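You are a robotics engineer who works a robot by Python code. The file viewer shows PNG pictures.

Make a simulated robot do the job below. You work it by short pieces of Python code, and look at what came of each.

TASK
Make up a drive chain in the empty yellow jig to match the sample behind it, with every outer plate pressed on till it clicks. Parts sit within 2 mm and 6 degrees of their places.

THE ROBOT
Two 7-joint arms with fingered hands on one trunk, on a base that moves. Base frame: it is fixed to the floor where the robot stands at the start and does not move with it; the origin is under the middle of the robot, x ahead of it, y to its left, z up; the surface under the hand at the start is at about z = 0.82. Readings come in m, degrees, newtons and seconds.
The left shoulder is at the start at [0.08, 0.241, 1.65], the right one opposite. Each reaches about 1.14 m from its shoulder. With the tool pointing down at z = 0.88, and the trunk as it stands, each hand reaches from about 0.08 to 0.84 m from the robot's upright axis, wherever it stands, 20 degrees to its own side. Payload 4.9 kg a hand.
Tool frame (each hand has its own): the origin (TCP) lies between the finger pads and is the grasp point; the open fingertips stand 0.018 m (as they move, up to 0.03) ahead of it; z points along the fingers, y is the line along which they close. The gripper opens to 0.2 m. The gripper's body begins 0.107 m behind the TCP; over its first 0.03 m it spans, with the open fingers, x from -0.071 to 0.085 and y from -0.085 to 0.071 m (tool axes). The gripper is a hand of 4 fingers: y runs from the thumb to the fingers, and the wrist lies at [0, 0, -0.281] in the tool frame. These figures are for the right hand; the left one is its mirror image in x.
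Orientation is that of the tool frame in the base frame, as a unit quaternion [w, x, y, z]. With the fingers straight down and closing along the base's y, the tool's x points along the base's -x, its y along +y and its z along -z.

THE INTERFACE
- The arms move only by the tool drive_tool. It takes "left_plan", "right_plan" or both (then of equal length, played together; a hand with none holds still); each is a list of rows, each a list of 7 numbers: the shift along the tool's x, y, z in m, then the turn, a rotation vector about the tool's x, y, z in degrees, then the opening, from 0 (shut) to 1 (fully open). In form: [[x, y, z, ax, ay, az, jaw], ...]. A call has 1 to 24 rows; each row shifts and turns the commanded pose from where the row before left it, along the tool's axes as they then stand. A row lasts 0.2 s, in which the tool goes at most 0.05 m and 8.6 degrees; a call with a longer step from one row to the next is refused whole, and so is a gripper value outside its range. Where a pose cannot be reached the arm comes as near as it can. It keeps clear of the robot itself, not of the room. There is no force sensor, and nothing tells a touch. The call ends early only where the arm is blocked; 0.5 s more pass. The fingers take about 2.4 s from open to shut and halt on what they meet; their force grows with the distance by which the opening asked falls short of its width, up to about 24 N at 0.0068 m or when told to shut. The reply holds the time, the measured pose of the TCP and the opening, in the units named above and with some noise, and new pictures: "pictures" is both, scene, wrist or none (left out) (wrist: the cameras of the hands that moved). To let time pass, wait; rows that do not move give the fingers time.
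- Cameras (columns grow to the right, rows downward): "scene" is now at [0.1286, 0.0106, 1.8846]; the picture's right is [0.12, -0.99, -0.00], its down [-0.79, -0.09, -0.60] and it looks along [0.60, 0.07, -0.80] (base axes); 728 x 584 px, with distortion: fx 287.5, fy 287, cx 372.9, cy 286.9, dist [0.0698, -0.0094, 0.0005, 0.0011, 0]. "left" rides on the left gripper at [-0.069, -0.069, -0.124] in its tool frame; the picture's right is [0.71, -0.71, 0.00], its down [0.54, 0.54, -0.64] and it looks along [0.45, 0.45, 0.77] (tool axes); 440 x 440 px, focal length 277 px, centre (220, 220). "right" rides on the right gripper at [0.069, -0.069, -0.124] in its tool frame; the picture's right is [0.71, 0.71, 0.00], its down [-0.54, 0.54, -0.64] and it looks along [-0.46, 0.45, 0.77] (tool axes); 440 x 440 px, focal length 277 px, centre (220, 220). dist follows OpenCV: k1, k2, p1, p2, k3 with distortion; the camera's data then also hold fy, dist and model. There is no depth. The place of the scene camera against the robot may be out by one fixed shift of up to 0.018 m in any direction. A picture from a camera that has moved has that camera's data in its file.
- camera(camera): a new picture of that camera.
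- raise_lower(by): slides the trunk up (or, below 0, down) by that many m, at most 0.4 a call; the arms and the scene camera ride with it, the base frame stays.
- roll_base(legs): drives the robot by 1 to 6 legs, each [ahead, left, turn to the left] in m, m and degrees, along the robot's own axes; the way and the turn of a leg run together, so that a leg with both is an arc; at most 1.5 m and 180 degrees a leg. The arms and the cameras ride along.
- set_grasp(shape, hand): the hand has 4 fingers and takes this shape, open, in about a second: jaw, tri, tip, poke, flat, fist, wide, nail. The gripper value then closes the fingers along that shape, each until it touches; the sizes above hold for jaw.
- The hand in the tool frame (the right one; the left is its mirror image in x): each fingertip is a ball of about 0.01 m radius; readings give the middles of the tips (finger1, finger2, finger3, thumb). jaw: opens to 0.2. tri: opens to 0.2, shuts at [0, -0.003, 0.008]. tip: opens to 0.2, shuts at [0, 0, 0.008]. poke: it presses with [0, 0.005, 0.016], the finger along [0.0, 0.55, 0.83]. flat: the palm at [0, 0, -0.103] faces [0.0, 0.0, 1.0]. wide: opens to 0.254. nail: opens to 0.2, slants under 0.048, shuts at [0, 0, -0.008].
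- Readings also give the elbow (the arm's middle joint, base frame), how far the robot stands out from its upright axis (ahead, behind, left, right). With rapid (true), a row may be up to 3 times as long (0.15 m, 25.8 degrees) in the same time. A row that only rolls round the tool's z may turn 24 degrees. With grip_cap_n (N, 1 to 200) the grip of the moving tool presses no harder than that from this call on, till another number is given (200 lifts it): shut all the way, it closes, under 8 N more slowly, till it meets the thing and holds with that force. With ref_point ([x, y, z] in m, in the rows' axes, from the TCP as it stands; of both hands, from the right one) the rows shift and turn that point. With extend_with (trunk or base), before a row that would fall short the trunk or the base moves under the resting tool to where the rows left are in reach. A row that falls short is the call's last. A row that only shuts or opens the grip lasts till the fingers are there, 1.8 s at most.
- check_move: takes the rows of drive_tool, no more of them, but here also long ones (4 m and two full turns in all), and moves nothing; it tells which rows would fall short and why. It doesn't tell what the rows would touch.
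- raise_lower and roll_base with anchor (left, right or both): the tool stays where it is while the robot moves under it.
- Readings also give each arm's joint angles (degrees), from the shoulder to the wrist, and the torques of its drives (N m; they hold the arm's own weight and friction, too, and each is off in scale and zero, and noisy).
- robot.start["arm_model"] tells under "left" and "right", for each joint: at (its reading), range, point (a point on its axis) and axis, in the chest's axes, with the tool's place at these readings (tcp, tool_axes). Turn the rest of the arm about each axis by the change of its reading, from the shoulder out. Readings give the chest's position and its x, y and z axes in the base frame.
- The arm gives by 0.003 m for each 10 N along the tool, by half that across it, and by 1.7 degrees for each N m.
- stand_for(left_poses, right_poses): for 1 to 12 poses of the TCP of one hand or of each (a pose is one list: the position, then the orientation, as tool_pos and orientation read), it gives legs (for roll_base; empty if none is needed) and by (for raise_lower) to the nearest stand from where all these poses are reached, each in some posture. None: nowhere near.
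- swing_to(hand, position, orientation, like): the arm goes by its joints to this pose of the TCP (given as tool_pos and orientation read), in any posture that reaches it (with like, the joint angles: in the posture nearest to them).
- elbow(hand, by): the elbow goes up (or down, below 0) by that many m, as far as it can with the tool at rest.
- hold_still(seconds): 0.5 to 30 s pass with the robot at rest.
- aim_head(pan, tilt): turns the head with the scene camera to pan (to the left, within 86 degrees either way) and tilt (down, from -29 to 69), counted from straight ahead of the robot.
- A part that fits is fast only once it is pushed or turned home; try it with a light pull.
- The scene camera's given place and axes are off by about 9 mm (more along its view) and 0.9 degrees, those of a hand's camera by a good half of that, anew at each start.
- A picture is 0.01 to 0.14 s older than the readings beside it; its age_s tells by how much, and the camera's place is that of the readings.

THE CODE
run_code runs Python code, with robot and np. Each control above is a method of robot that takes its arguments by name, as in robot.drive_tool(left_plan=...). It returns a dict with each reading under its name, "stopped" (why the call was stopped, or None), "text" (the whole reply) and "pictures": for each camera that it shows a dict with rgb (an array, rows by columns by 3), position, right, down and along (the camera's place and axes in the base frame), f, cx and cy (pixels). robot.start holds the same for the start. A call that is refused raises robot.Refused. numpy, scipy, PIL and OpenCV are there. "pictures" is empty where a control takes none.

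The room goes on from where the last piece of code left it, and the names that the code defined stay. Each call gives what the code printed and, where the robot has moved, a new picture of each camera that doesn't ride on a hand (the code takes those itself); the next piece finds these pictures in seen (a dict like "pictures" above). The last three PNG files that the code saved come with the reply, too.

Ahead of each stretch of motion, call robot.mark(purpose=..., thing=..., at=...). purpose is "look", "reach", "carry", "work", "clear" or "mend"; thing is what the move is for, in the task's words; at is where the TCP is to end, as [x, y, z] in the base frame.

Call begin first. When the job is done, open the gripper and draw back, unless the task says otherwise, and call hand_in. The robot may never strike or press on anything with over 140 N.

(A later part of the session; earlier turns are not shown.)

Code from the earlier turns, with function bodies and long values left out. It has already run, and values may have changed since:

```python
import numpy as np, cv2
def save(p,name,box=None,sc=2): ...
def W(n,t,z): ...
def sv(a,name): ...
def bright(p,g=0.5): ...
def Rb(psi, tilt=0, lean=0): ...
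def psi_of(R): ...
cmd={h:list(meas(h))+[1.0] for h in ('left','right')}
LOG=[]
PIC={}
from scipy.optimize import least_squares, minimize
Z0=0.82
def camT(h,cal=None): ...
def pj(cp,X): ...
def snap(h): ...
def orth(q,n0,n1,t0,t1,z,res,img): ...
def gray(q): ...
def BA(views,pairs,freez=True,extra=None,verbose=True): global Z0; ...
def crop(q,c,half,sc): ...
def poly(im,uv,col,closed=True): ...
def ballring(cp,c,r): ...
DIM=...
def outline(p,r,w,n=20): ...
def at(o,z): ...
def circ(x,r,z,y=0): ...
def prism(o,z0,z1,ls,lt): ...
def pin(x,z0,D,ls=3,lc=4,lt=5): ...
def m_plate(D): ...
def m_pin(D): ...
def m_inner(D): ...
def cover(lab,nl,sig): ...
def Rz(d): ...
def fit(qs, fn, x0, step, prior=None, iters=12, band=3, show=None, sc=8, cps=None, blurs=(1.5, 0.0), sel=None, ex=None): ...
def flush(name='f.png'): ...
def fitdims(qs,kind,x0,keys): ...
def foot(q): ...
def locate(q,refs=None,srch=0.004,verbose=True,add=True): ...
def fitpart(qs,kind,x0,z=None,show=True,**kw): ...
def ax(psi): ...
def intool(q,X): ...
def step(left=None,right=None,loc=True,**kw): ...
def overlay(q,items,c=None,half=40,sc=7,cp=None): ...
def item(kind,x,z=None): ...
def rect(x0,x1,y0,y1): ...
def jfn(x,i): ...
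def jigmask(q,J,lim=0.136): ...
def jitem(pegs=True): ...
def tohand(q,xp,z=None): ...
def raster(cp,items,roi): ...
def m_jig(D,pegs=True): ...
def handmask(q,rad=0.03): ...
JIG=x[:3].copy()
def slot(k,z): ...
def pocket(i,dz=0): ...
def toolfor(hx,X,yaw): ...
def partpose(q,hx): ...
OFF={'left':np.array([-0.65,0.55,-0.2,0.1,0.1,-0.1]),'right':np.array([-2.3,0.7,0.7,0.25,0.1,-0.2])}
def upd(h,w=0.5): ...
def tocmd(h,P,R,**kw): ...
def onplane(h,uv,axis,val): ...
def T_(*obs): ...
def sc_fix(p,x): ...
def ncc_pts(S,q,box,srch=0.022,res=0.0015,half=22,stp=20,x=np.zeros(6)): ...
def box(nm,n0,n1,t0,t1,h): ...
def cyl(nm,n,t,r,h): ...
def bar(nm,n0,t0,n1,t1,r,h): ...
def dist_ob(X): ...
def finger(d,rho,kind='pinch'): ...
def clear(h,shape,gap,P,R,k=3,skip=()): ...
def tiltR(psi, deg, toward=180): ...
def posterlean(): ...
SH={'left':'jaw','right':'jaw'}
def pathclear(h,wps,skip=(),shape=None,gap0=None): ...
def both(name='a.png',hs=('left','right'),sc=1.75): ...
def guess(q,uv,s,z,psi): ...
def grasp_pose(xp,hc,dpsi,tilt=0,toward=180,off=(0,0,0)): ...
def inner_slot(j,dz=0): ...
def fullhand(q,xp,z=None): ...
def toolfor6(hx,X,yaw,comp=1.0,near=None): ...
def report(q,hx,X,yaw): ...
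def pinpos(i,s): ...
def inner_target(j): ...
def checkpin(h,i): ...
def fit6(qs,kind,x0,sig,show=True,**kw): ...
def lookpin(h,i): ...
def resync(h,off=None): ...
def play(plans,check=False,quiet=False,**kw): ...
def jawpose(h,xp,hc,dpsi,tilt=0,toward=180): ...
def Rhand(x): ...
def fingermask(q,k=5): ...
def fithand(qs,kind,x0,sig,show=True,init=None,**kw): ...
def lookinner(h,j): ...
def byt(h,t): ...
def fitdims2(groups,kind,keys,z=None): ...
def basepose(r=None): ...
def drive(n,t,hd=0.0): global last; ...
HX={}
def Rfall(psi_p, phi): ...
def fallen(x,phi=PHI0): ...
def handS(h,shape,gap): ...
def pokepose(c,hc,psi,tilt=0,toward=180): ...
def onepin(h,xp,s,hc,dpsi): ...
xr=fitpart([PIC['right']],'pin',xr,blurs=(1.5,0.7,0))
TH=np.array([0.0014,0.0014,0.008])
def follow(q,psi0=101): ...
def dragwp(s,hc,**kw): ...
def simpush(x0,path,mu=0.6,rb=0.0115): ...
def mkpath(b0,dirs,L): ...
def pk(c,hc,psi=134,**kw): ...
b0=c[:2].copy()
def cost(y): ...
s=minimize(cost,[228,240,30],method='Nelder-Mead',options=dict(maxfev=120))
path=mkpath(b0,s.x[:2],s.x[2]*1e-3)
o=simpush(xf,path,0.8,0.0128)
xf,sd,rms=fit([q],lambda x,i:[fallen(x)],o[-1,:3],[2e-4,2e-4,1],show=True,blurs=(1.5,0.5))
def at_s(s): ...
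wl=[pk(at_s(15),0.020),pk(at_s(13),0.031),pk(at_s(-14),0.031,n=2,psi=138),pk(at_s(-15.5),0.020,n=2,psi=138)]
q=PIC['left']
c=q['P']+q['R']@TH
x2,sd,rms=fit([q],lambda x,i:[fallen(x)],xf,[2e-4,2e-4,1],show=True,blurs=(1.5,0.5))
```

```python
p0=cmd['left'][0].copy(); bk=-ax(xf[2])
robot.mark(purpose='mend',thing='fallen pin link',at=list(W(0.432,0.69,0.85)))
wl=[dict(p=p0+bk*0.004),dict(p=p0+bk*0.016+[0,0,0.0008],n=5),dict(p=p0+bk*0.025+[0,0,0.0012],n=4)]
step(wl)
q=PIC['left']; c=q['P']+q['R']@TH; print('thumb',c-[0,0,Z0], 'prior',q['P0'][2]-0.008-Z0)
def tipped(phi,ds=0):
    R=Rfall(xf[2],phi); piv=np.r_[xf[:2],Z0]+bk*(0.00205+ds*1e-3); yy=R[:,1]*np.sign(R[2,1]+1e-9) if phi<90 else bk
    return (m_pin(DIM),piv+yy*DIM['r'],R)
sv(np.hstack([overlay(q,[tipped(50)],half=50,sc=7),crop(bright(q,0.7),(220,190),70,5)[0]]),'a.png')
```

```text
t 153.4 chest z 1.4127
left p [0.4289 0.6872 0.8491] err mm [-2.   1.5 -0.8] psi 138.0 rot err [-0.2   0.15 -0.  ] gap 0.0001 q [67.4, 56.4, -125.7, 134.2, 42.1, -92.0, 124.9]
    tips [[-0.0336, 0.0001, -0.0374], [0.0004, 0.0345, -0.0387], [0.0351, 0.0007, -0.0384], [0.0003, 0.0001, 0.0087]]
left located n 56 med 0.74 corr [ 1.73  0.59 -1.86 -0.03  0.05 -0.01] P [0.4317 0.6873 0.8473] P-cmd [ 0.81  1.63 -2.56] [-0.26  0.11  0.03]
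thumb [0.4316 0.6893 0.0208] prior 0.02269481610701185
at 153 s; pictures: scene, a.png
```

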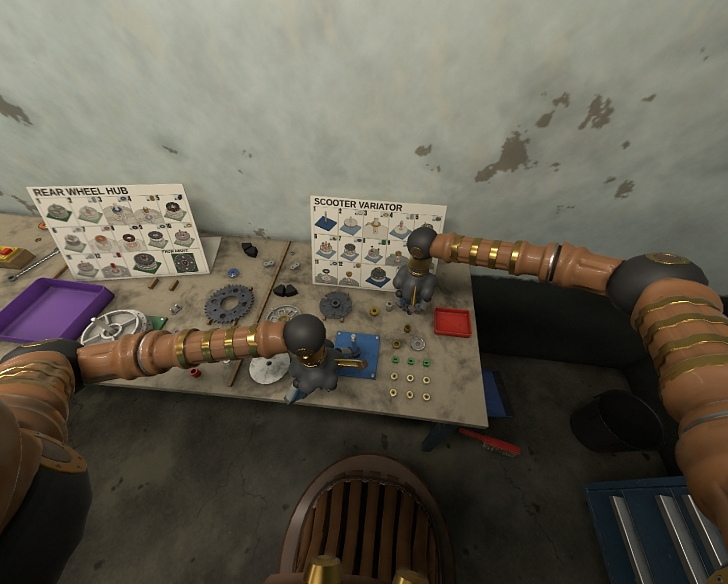

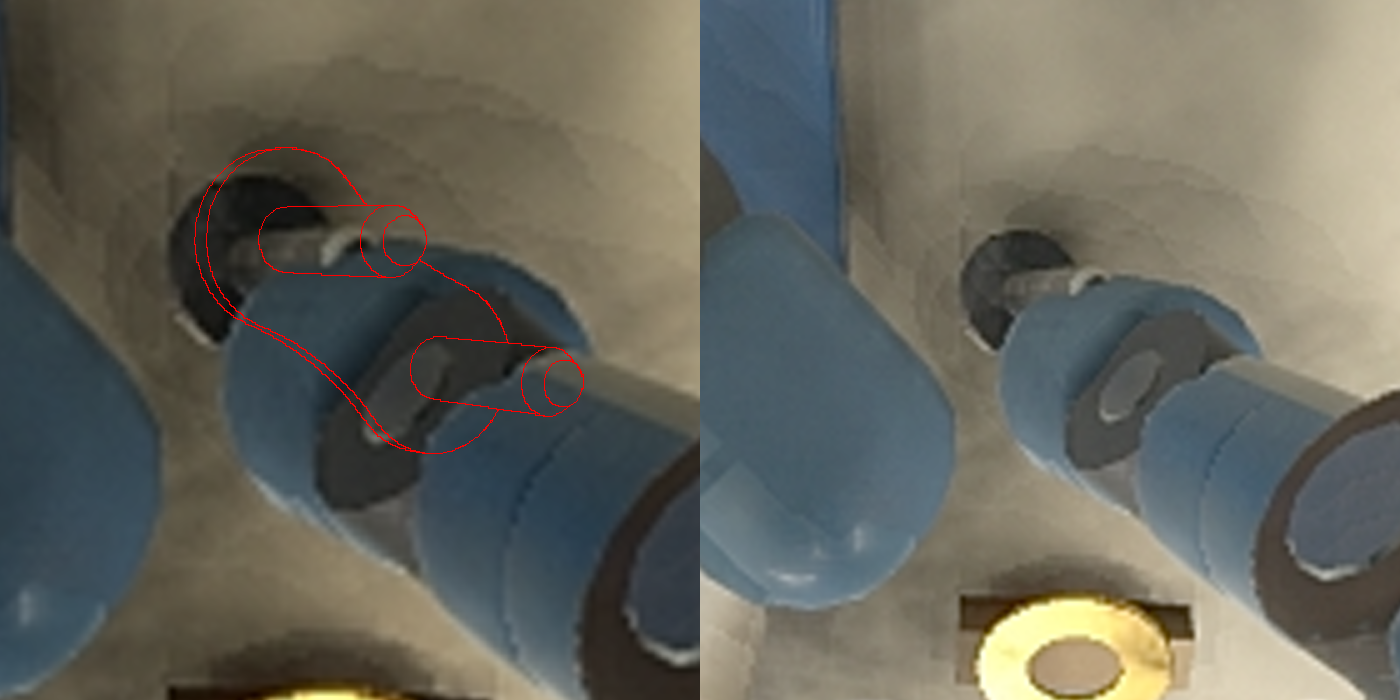

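```python
p0=cmd['left'][0].copy()
wl=[dict(p=p0+bk*0.005+[0,0,0.003],n=2),dict(p=p0+bk*0.009+[0,0,0.013],n=2),dict(p=p0+bk*0.005+[0,0,0.028]),tocmd('left',[0.420,0.698,Z0+0.075],Rb(93.5))]
pathclear('left',wl); step(wl)
q=PIC['left']
xl=fitpart([q],'pin',[0.4313,0.6895,138.5],blurs=(2,1,0)); flush(); save(q,'a.png')
print(clear('left','jaw',0.2,q['P'],q['R']),clear('left','jaw',0.15,q['P'],q['R']))
```

```text
left path clearance (8.5, 'shaft', 'row', 3, 'of', 11) low 12.2
t 156.1 chest z 1.4154
left p [0.4175 0.6982 0.8941] err mm [-2.2  1.8 -1.6] psi 93.4 rot err [-0.25  0.16 -0.1 ] gap 0.0001 q [60.3, 69.7, -125.3, 140.1, 49.8, -85.3, 91.3]
    tips [[-0.0336, 0.0001, -0.0374], [0.0004, 0.0345, -0.0387], [0.0351, 0.0007, -0.0384], [0.0003, 0.0001, 0.0087]]
left located n 36 med 0.90 corr [-0.09 -0.23 -1.16  0.02  0.    0.06] P [0.4187 0.6973 0.8934] P-cmd [-1.04  0.87 -2.32] [-0.24  0.16 -0.09]
pin [  0.4334   0.692  141.3225] sd [0.05 0.05 0.24] rms 8.8
[(33.4, 'disc'), (48.9, 'sl1'), (49.7, 'bbase'), ('low', 55.2)] [(39.7, 'sl1'), (41.8, 'disc'), (48.1, 'gw3'), ('low', 55.2)]
at 156 s; pictures: scene, f.png, a.png
```

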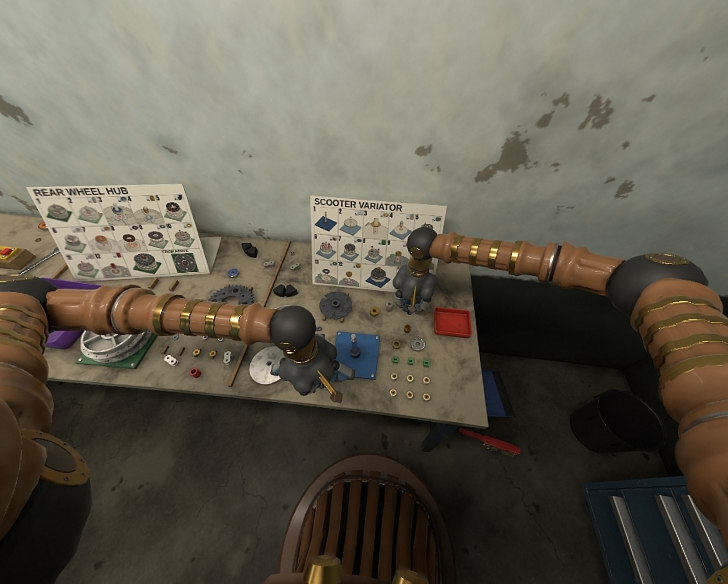

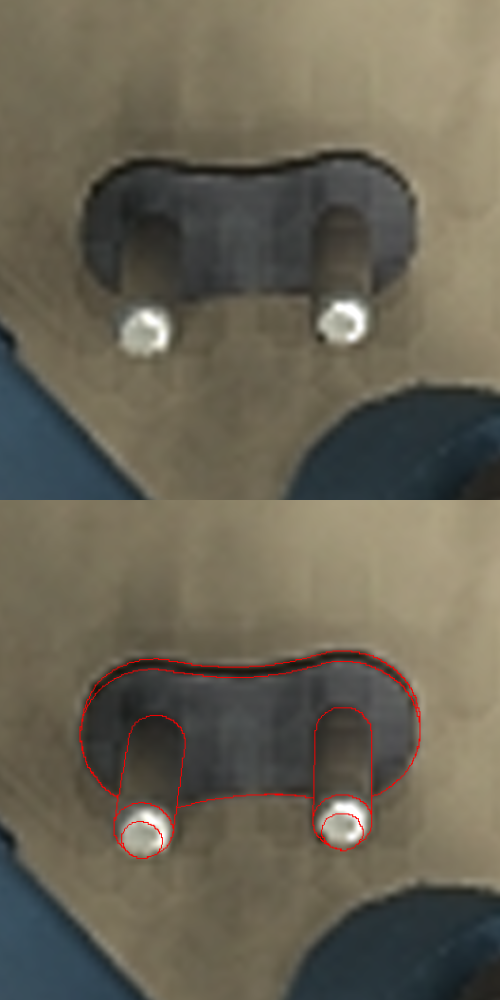

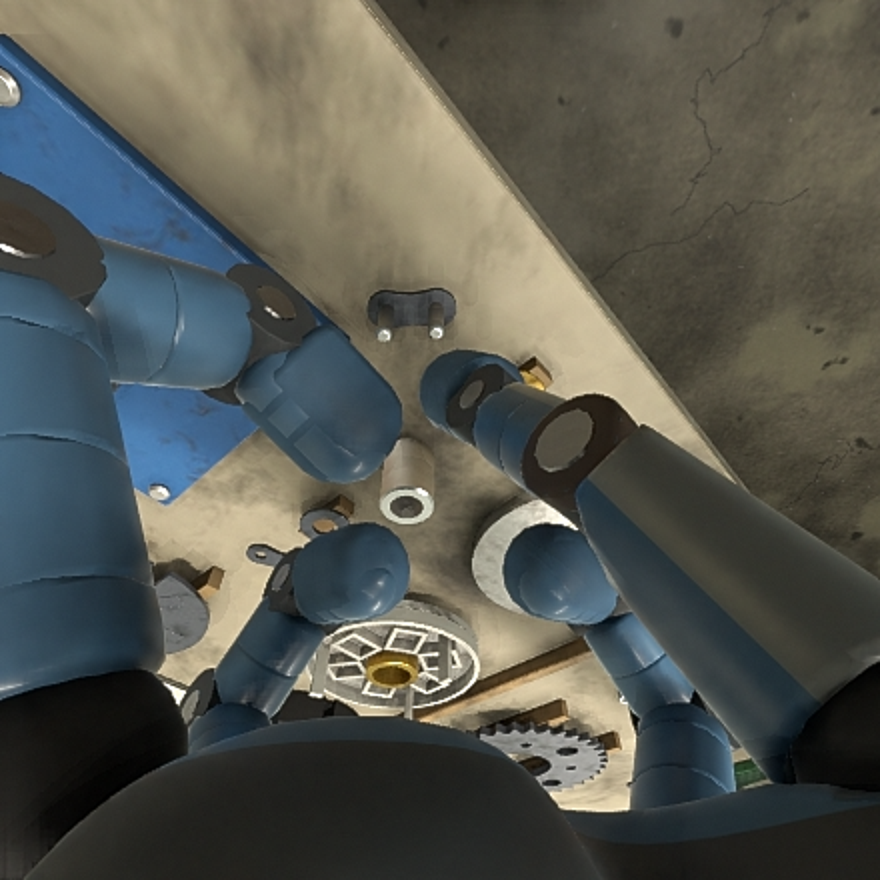

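```python
upd('left',1)
P,R=onepin('left',xl,0.85,0.0175,-45); print(clear('left','jaw',0.027,P,R))
robot.mark(purpose='reach',thing='pin link',at=list(W(*P)))
last=robot.set_grasp(shape='jaw',hand='left'); SH['left']='jaw'; cmd['left'][2]=1.0
step([tocmd('left',P+[0,0,0.026],R,g=0.135,n=8),dict(g=0.135)])
q=PIC['left']; xl=fitpart([q],'pin',xl,blurs=(1,0)); flush()
```

```text
[(4.1, 'gw3'), (6.1, 'bbase'), (31.1, 'sl1'), ('low', 6.0)]
t 159.5 chest z 1.4154
left p [0.4255 0.6967 0.8719] err mm [-1.4  2.  -0.4] psi 96.6 rot err [-0.45  0.24  0.21] gap 0.0553 q [60.7, 67.7, -126.4, 136.9, 48.2, -84.2, 92.3]
    tips [[-0.0329, 0.0007, 0.0088], [-0.0006, 0.0325, 0.0091], [0.0327, -0.0007, 0.009], [0.0006, -0.0442, 0.0083]]
left located n 31 med 1.25 corr [ 0.44 -0.3   0.03  0.02 -0.03  0.16] P [0.4264 0.6957 0.8716] P-cmd [-0.42  1.05 -0.71] [-0.35  0.17  0.34]
pin [  0.4332   0.6924 141.6397] sd [0.05 0.05 0.32] rms 9.3
at 160 s; pictures: scene, f.png
```

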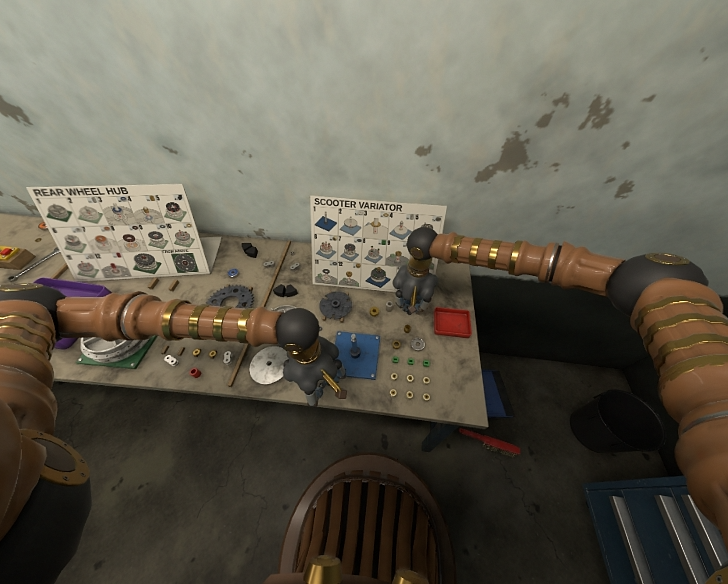

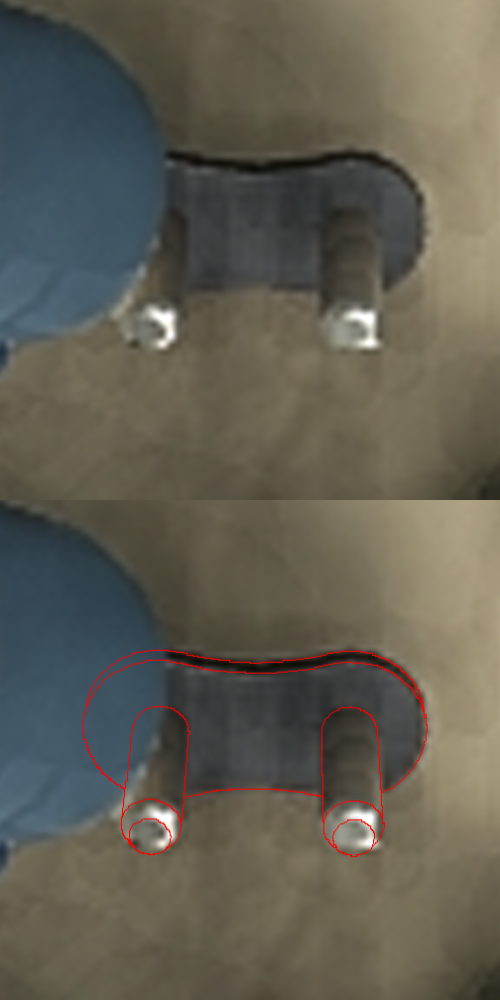

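```python
import time
time.sleep(0.8)
r=robot.camera(camera='left'); print([ (k,r[k]) for k in r if 'tips' in k or k=='time'])
upd('left',0.7)
P,R=onepin('left',xl,0.85,0.0172,-45)
step([tocmd('left',P+[0,0,0.018],R,n=2),tocmd('left',P,R,n=4)])
q=PIC['left']; print(intool(q,np.r_[xl[:2],Z0+0.0172]+ax(xl[2])*DIM['p']/2)*1e3)
sv(overlay(q,[item('pin',xl)],half=60,sc=7),'a.png')
```

```text
[]
t 161.7 chest z 1.413
left p [0.4242 0.6971 0.8438] err mm [-2.   2.2 -1.1] psi 96.6 rot err [-0.46  0.1   0.2 ] gap 0.0257 q [60.5, 66.8, -129.2, 134.4, 45.8, -81.9, 92.1]
    tips [[-0.0225, 0.0008, 0.0074], [0.0, 0.023, 0.0076], [0.022, -0.0003, 0.008], [-0.0005, -0.0231, 0.0081]]
left located n 39 med 0.79 corr [ 0.31 -0.34 -0.35  0.01  0.06  0.06] P [0.4253 0.6959 0.8437] P-cmd [-0.92  0.98 -1.17] [-0.46  0.21  0.24]
[2.4102 0.7073 8.0173]
at 162 s; pictures: scene, a.png
```

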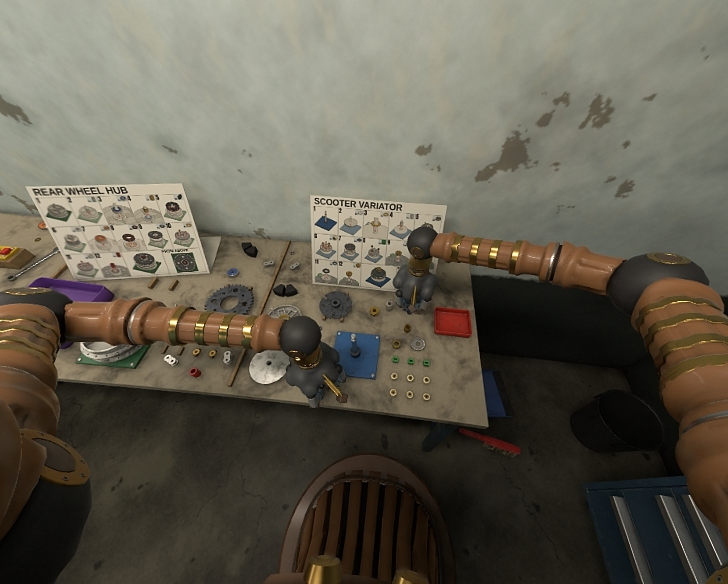

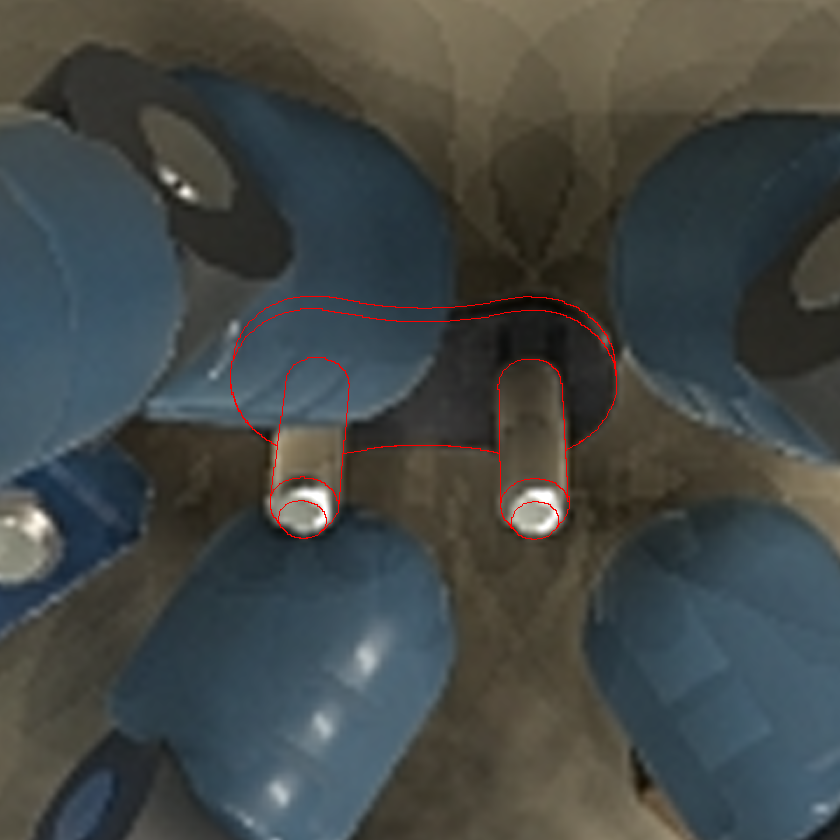

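```python
step([dict(g=0.0,n=7)],grip_cap_n=6)
time.sleep(1.0)
for h,xp in (('left',xl),('right',xr)):
    q=locate(snap(h),add=False); x0=fullhand(q,xp); print(x0)
    HX[h]=fithand([q],'pin',x0,np.array([.003,.003,.0005,6,2,2]),band=2)
flush()
```

```text
t 163.8 chest z 1.413
left p [0.4244 0.6971 0.8438] err mm [-1.9  2.2 -1.1] psi 96.6 rot err [-0.46  0.1   0.2 ] gap 0.0001 q [60.5, 66.8, -129.2, 134.4, 45.8, -81.9, 92.1]
    tips [[-0.0116, -0.0003, 0.0082], [-0.0002, 0.012, 0.008], [0.0101, 0.0, 0.0092], [-0.0001, -0.0087, 0.0094]]
left located n 49 med 0.48 corr [ 0.34 -0.35 -0.43 -0.03  0.02  0.04] P [0.4255 0.6958 0.8436] P-cmd [-0.76  0.9  -1.24] [-0.5   0.17  0.22]
left located n 65 med 0.23 corr [ 0.36 -0.32 -0.36 -0.08  0.05  0.01] P [0.4255 0.6959 0.8437] P-cmd [-0.74  0.93 -1.17] [-0.55  0.2   0.19]
[-0.0042  0.0073  0.0252 45.0134 -0.1998 -0.1197]
in hand [-4.8   8.88 25.19] [49.4 -0.3  0.1] sd [0.33 0.21 0.61 1.97 1.7  1.59] rms 8.8
right located n 175 med 0.24 corr [ 1.26  0.01  0.01  0.   -0.   -0.14] P [0.7156 0.4636 0.8433] P-cmd [-0.31 -1.93  1.92] [-0.19 -0.46 -0.59]
[ 0.0062 -0.0068  0.0249 45.2519  0.064   0.0214]
in hand [ 6.24 -5.93 24.62] [48.8  1.8 -0.1] sd [0.12 0.09 0.53 0.7  0.43 0.46] rms 5.9
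at 164 s; pictures: scene, f.png
```

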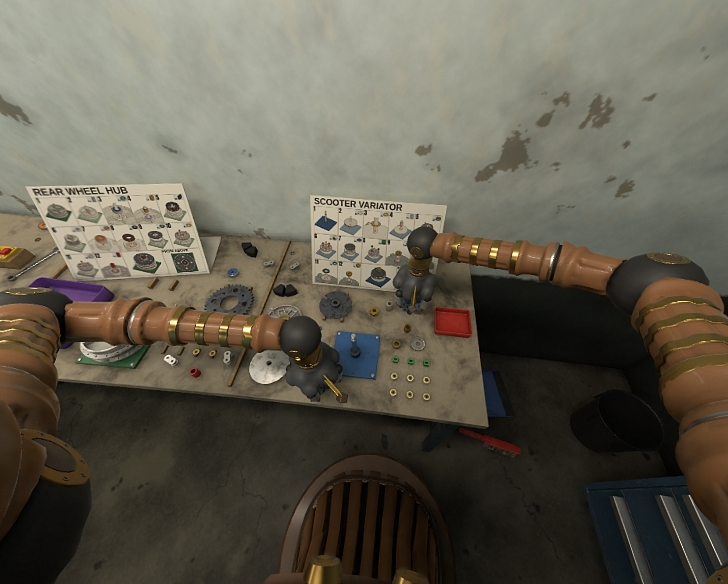

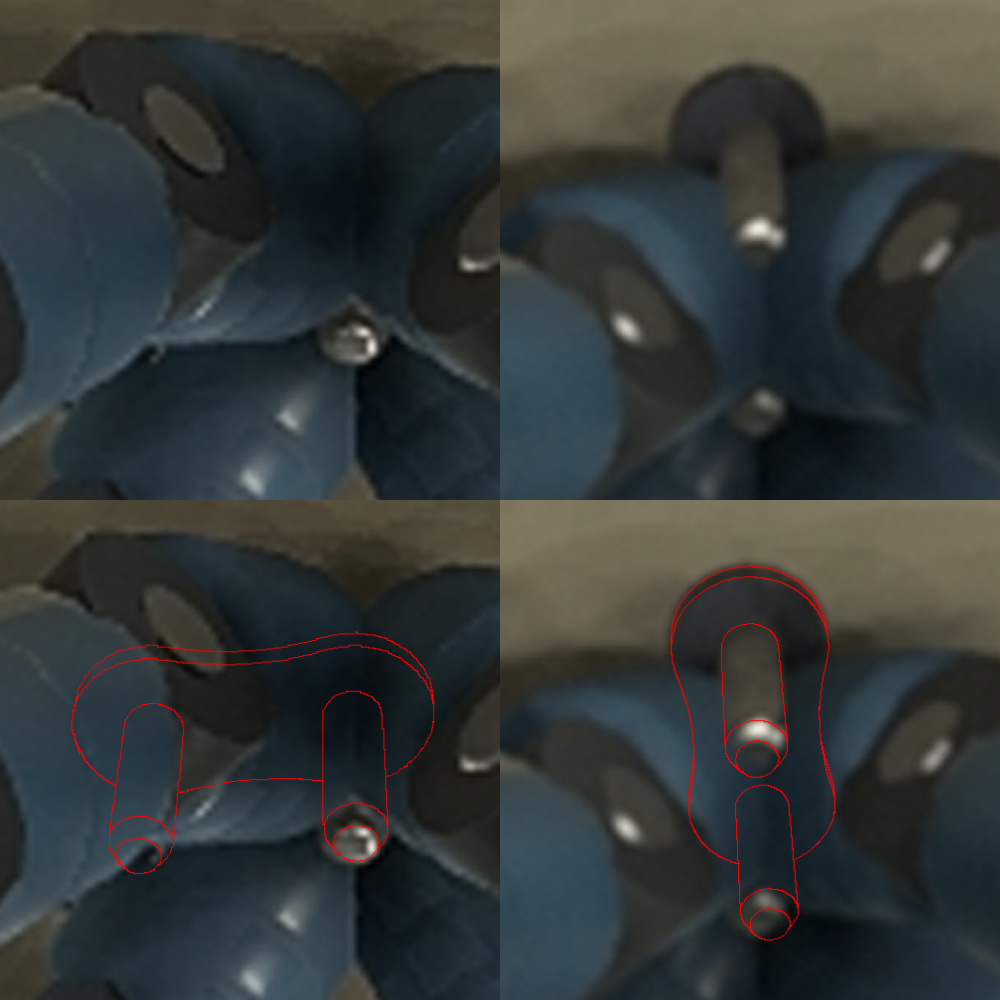

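```python
Q0={h:PIC[h] for h in cmd}
QO={'left':[v for v in LOG if v['h']=='left' and abs(v.get('time',0)-161.7)<0.06][0],'right':[v for v in LOG if v['h']=='right' and abs(v.get('time',0)-138.2)<0.06][0]}
robot.mark(purpose='carry',thing='pin links',at=list(W(0.57,0.44,1.02)))
step([dict(p=cmd['left'][0]+[0,0,0.015],n=3)],[dict(p=cmd['right'][0]+[0,0,0.015],n=3)])
sv(np.vstack([np.hstack([crop(bright(v,0.65),(205 if h=='left' else 220,195),40,6)[0] for v in (QO[h],Q0[h],PIC[h])]) for h in cmd]),'a.png')
```

```text
t 165.0 chest z 1.413
left p [0.4266 0.6962 0.8611] err mm [0.4 1.3 1.2] psi 96.6 rot err [-0.06  0.19  0.2 ] gap 0.0001 q [60.1, 67.4, -127.5, 135.8, 47.4, -83.6, 92.5]
    tips [[-0.0116, -0.0003, 0.0082], [-0.0002, 0.012, 0.008], [0.0101, 0.0, 0.0092], [-0.0001, -0.0087, 0.0094]]
right p [0.7151 0.463  0.8591] err mm [-0.8 -2.5  2.7] psi 131.7 rot err [-0.25 -0.48 -0.37] gap 0.0 q [29.2, 71.8, -106.1, 91.3, 70.7, -74.9, 25.8]
    tips [[0.01, 0.0, 0.0089], [-0.0001, 0.0102, 0.0093], [-0.0107, -0.0001, 0.0084], [0.0002, -0.0095, 0.0096]]
left located n 68 med 0.52 corr [-1.06 -0.03 -0.86 -0.02  0.02  0.04] P [0.426  0.6957 0.8592] P-cmd [-0.24  0.79 -0.7 ] [-0.12  0.21  0.23]
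right located n 214 med 0.27 corr [ 0.84  0.49 -0.17  0.06 -0.   -0.11] P [0.7158 0.4642 0.8589] P-cmd [-0.05 -1.3   2.46] [-0.14 -0.48 -0.55]
at 165 s; pictures: scene, a.png
```

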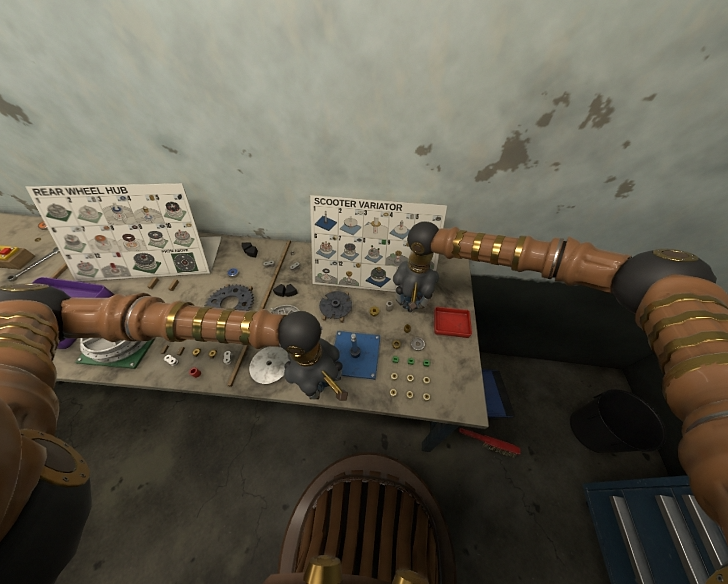

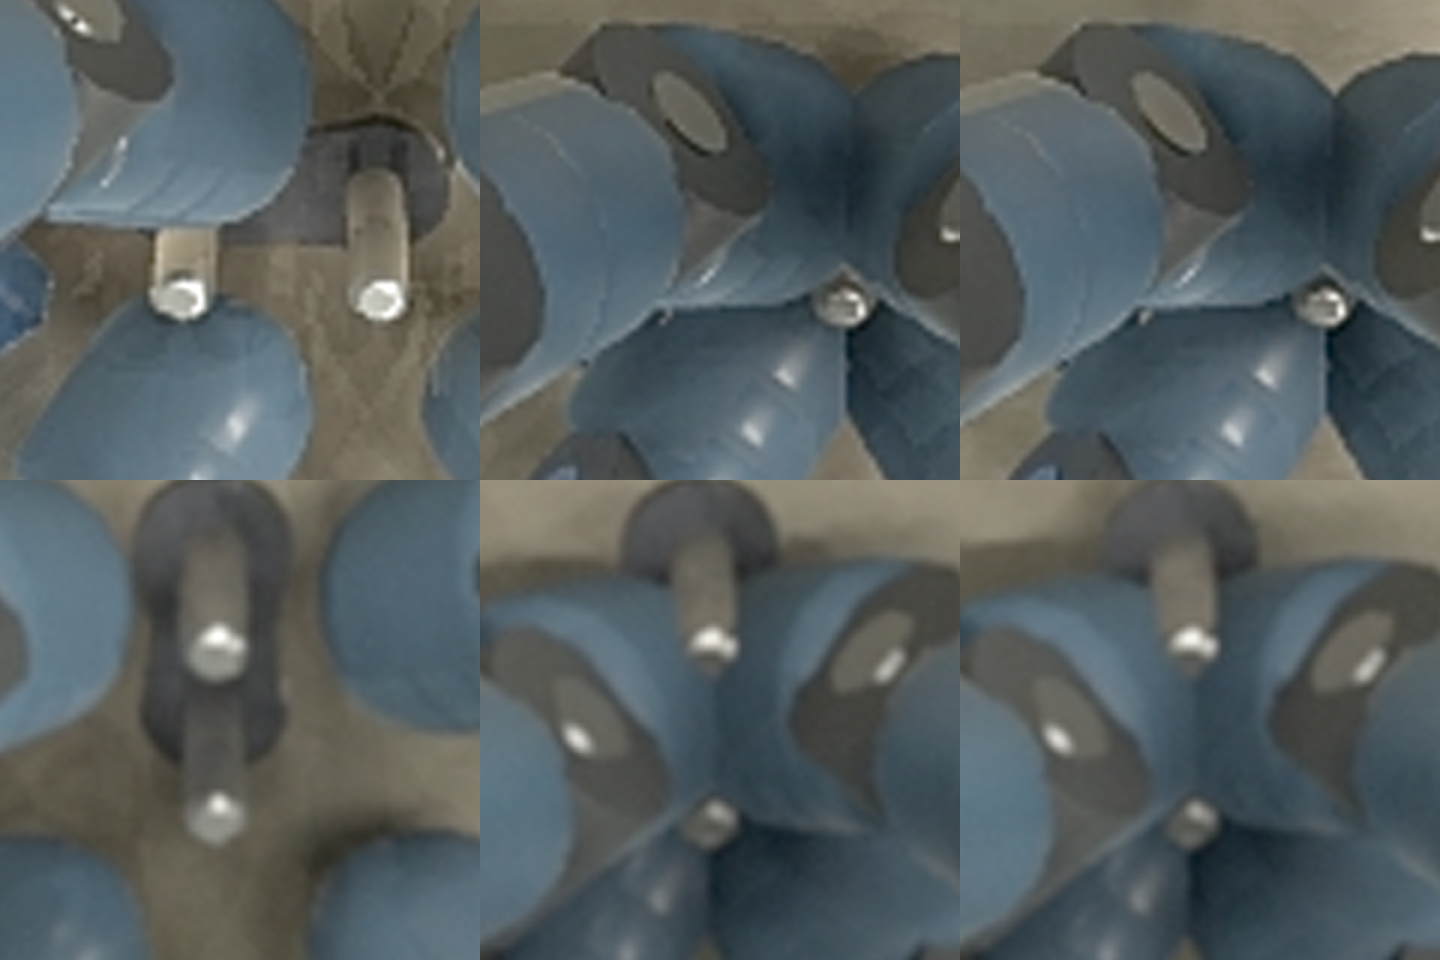

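```python
def landmarks(hx):
    L=np.array([[DIM['p']/2,0,DIM['H']],[-DIM['p']/2,0,DIM['H']],[DIM['p']/2,0,DIM['th']],[-DIM['p']/2,0,DIM['th']]]); return L@Rhand(hx).T+hx[:3]
def hx_shift(h,hx0,obs,sig=(.003,.003,.0003,3,2,1.5)):
    # obs: {landmark index: (du,dv) px}
    cp=camT(h); u0=pj(cp,landmarks(hx0))
    s=least_squares(lambda x:np.r_[np.concatenate([(pj(cp,landmarks(x))[i]-u0[i]-np.array(d))/0.3 for i,d in obs.items()]),(x-hx0)/np.array(sig)],hx0,x_scale=np.array(sig)); print((s.x[:3]*1e3).round(2),s.x[3:].round(1)); return s.x
H0={}
for h,xp in (('left',xl),('right',xr)):
    x0=fullhand(QO[h],xp); H0[h]=fithand([QO[h]],'pin',x0,np.array([.002,.002,.0003,4,0.5,0.5]),band=2,show=False); print(pj(camT(h),landmarks(H0[h])))
HX['left']=hx_shift('left',H0['left'],{0:(-3,0.7),1:(-2.9,0.8)},sig=(.003,.003,.0003,3,.7,.7))
u=pj(camT('right'),landmarks(H0['right'])); nr=int(np.argmin(u[:2,1]))
HX['right']=hx_shift('right',H0['right'],{nr:(2.4,0.5),1-nr:(2.5,0.6),2+nr:(1.2,0.2)})
Q0={h:PIC[h] for h in cmd}
pl=cmd['left'][0]; pr=cmd['right'][0]
wl=[dict(p=pl+[0,0,0.05],n=2),dict(p=[0.44,0.74,0.99],R=Rb(75)),dict(p=[0.47,0.79,1.02],R=Rb(45.5))]
wr=[dict(p=pr+[0,0,0.04],n=2),dict(p=[0.67,0.45,0.99],R=Rb(110)),dict(p=[0.57,0.46,1.02],R=Rb(45.5))]
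pathclear('left',wl,gap0=0.0); pathclear('right',wr,gap0=0.0)
step(wl,wr,loc=False)
sv(np.vstack([np.hstack([crop(bright(v,0.65),(205 if h=='left' else 220,190),40,6)[0] for v in (Q0[h],PIC[h])]) for h in cmd]),'a.png')
```

```text
in hand [-4.52  7.26 25.27] [43.7 -0.7  0.1] sd [0.07 0.13 0.34 0.85 0.4  0.37] rms 10.2
[[227.9681 205.2853]
 [194.6607 204.5921]
 [227.1174 186.2394]
 [196.7639 185.5651]]
in hand [ 5.44 -7.12 24.63] [44.5  0.5  0.9] sd [0.06 0.07 0.34 0.25 0.29 0.31] rms 7.4
[[215.435  184.837 ]
 [215.3059 213.115 ]
 [215.1606 166.8807]
 [215.0616 193.8698]]
[-5.33  8.84 25.27] [43.9 -0.7  0. ]
[ 5.88 -6.46 24.56] [45.   2.   0.6]
left path clearance (42.0, 'gw3', 'row', 0, 'of', 9) low 45.6
right path clearance (40.6, 'sl2', 'row', 0, 'of', 13) low 40.9
t 168.0 chest z 1.4136
left p [0.4687 0.7933 1.0191] err mm [-1.3  3.3 -0.9] psi 46.1 rot err [-0.23  0.25  0.55] gap 0.0001 q [68.9, 92.1, -111.5, 143.2, 73.9, -75.3, 31.7]
    tips [[-0.0116, -0.0003, 0.0082], [-0.0002, 0.012, 0.008], [0.0106, -0.0004, 0.0082], [0.0, -0.0089, 0.0076]]
right p [0.5675 0.4593 1.0225] err mm [-2.5 -0.7  2.5] psi 45.4 rot err [-0.59 -0.54 -0.14] gap 0.0 q [38.3, 71.9, -94.9, 124.6, 71.6, -96.8, 130.7]
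    tips [[0.01, 0.0, 0.0089], [-0.0001, 0.0102, 0.0093], [-0.0107, -0.0001, 0.0084], [0.0002, -0.0095, 0.0096]]
at 168 s; pictures: scene, a.png
```

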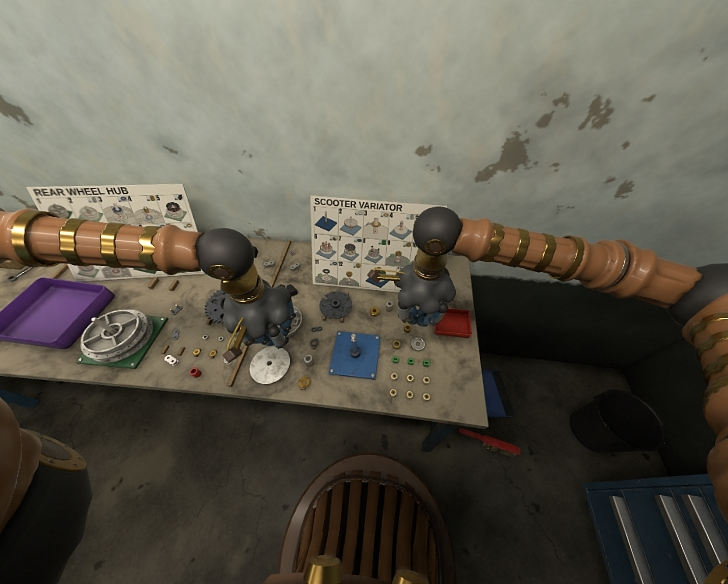

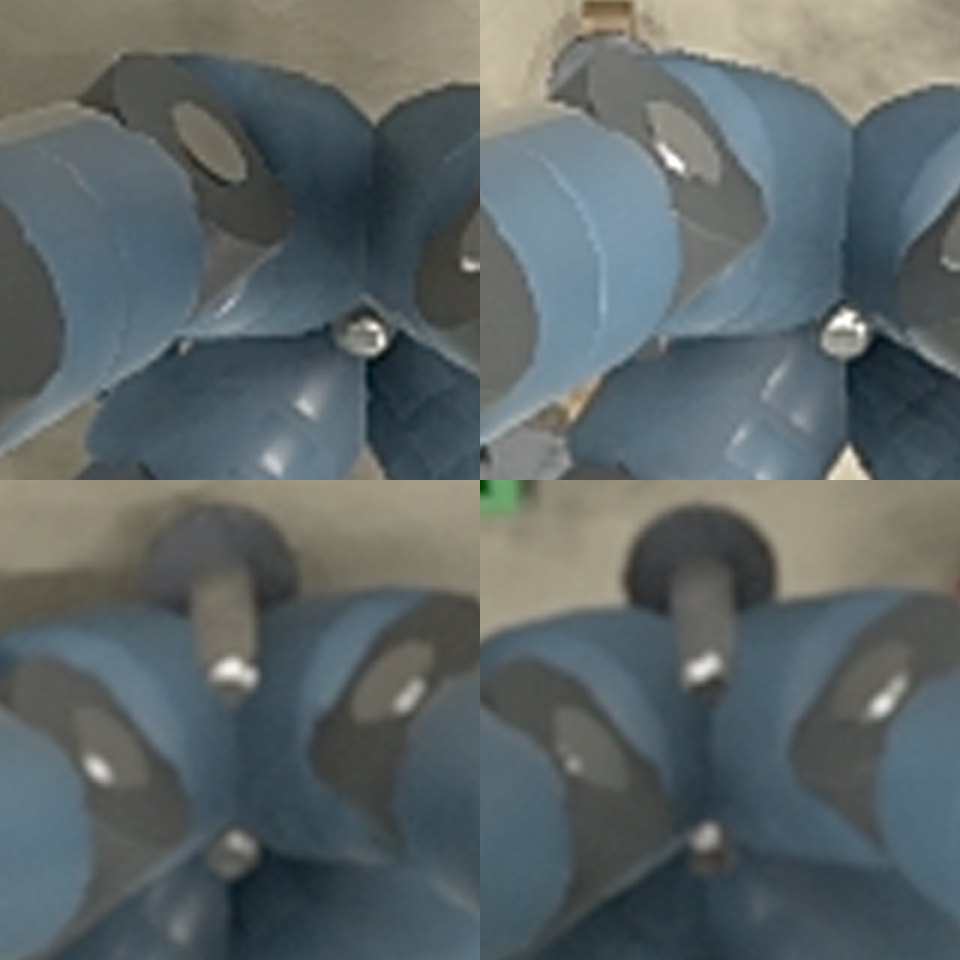

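```python
robot.mark(purpose='carry',thing='pin links',at=list(W(0.58,1.99,1.02)))
drive(0.055,1.99)
for h in cmd: locate(snap(h),srch=0.008)
sv(np.vstack([np.hstack([crop(bright(v,0.65),(205 if h=='left' else 220,190),40,6)[0] for v in (Q0[h],PIC[h])]) for h in cmd]),'b.png'); both()
```

```text
base [0.0602 2.0098 0.    ] 0.0 None t 176.0
left located n 336 med 0.23 corr [-2.43  1.05  0.09  0.26 -0.12  0.07] P [0.4731 2.2777 1.0189] P-cmd [-2.72  4.04 -1.14] [-0.08  0.14  0.7 ]
right located n 264 med 0.24 corr [ 0.83  0.48  0.22  0.01 -0.05  0.06] P [0.5732 1.9451 1.0217] P-cmd [-2.61  0.98  1.69] [-0.65 -0.47 -0.06]
at 176 s; pictures: scene, b.png, a.png
```

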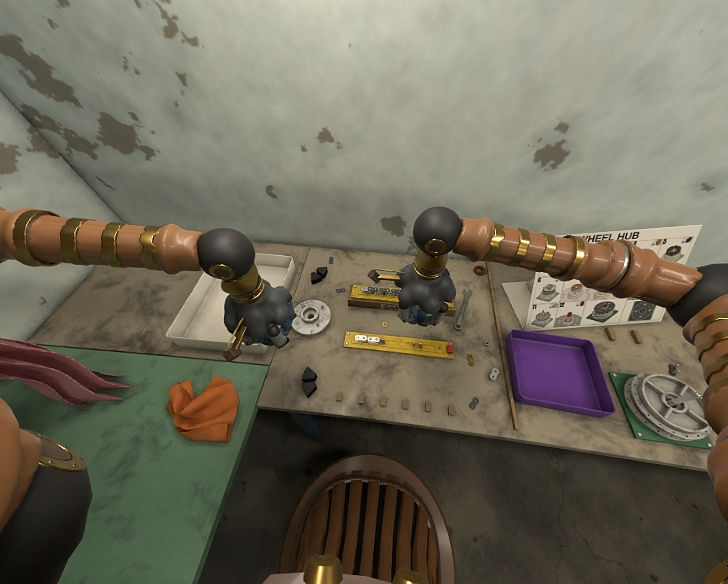

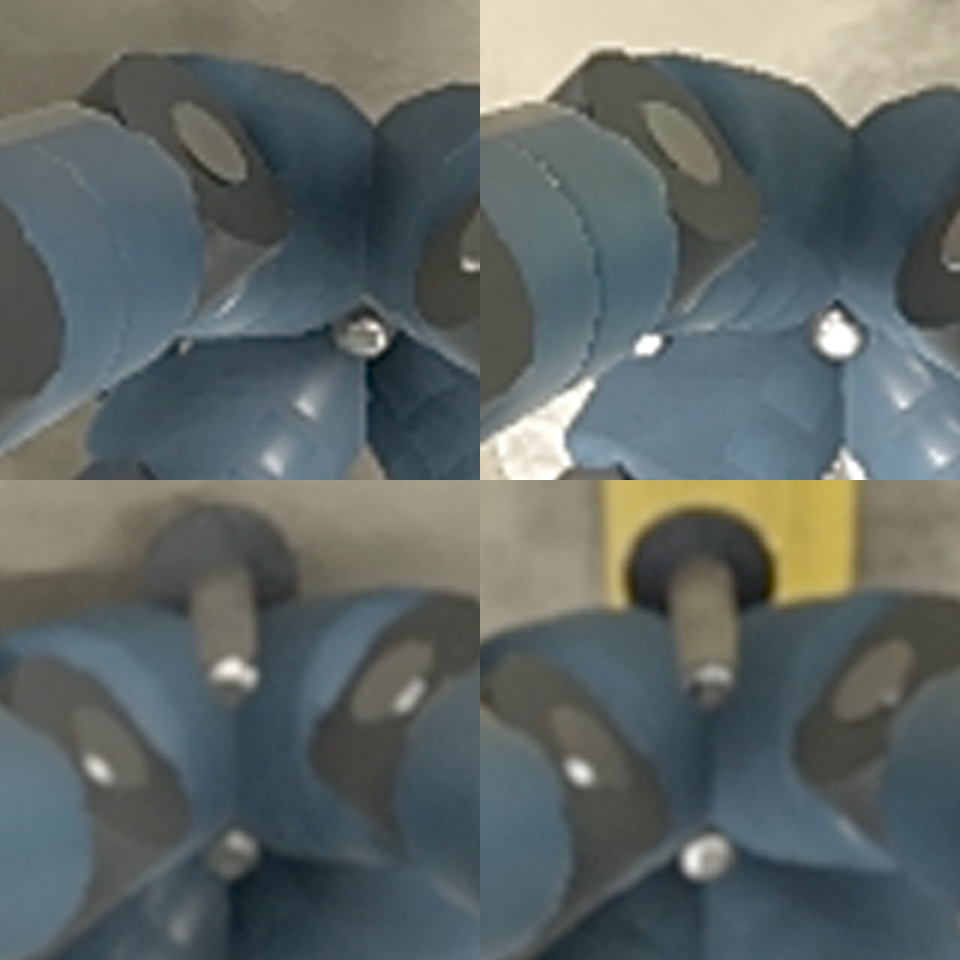

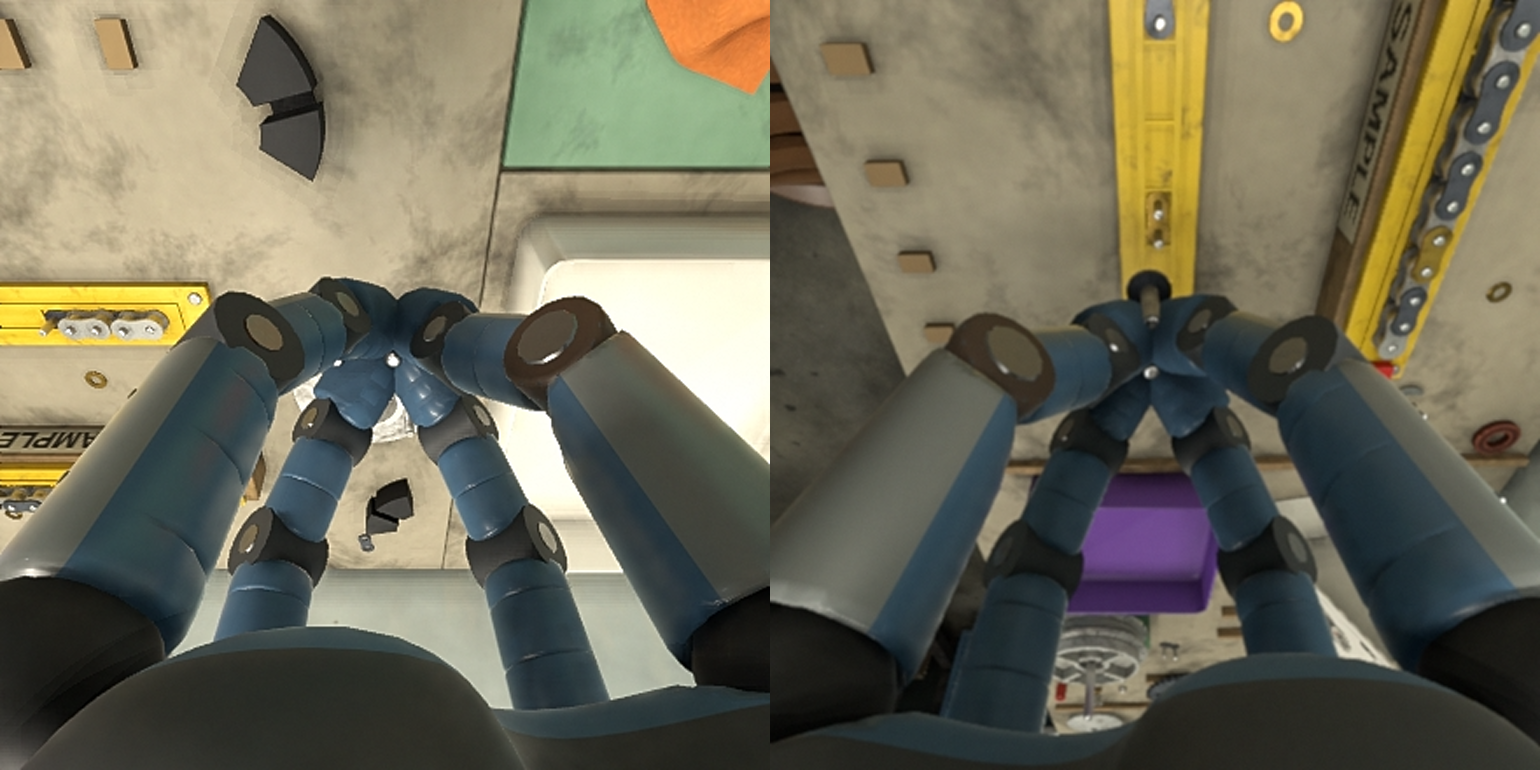

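```python
HX['right']=hx_shift('right',H0['right'],{nr:(1.8,1.5),1-nr:(1.9,2.0),2+nr:(1.3,1.0)},sig=(.003,.003,.0004,3,2,2))
HX['left']=hx_shift('left',H0['left'],{0:(-3.8,0.5),1:(-3.6,0.6)},sig=(.003,.003,.0003,3,.7,.7))
upd('right',1); upd('left',1)
P,R=toolfor6(HX['right'],pocket(0),JIG[2],1.0,near=cmd['right'][1]); print(P,psi_of(R))
robot.mark(purpose='carry',thing='pin link',at=list(W(*P)))
wr=[tocmd('right',P+[0,0.005,0.07],R),tocmd('right',P+[0,0,0.022],R,v=0.025)]
pathclear('right',wr,gap0=0)
step(right=wr); q=PIC['right']; report(q,HX['right'],pocket(0),JIG[2])
Xp,yp=partpose(q,HX['right'])
sv(overlay(bright(q,0.7),[jitem(),(m_pin(DIM),Xp,q['R']@Rhand(HX['right']))],c=(215,170),half=70,sc=7),'a.png')
```

```text
[ 5.54 -6.05 24.31] [44.9  1.   0.5]
[-5.72  9.04 25.28] [43.9 -0.7  0. ]
[0.5806 1.8757 0.8526] 45.6326041646243
right path clearance (2.4, 'chain', 'row', 4, 'of', 5) low 36.4
t 178.1 chest z 1.4163
right p [0.581  1.8723 0.8764] err mm [-2.3 -2.4  3.5] psi 45.7 rot err [-0.85 -0.56  0.01] gap 0.0 q [50.0, 65.1, -110.6, 118.2, 57.3, -84.6, 118.3]
    tips [[0.01, 0.0, 0.0089], [-0.0001, 0.0102, 0.0093], [-0.0107, -0.0001, 0.0084], [0.0005, -0.0101, 0.0082]]
right located n 337 med 0.27 corr [ 0.17  0.25 -0.76  0.07 -0.03  0.04] P [0.581  1.8735 0.8758] P-cmd [-2.25 -1.21  2.92] [-0.81 -0.58  0.1 ]
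part-target mm [ 0.38 -2.25 23.2 ] yaw err 0.15 lean n,t [-0.1  0.2]
at 178 s; pictures: scene, a.png
```

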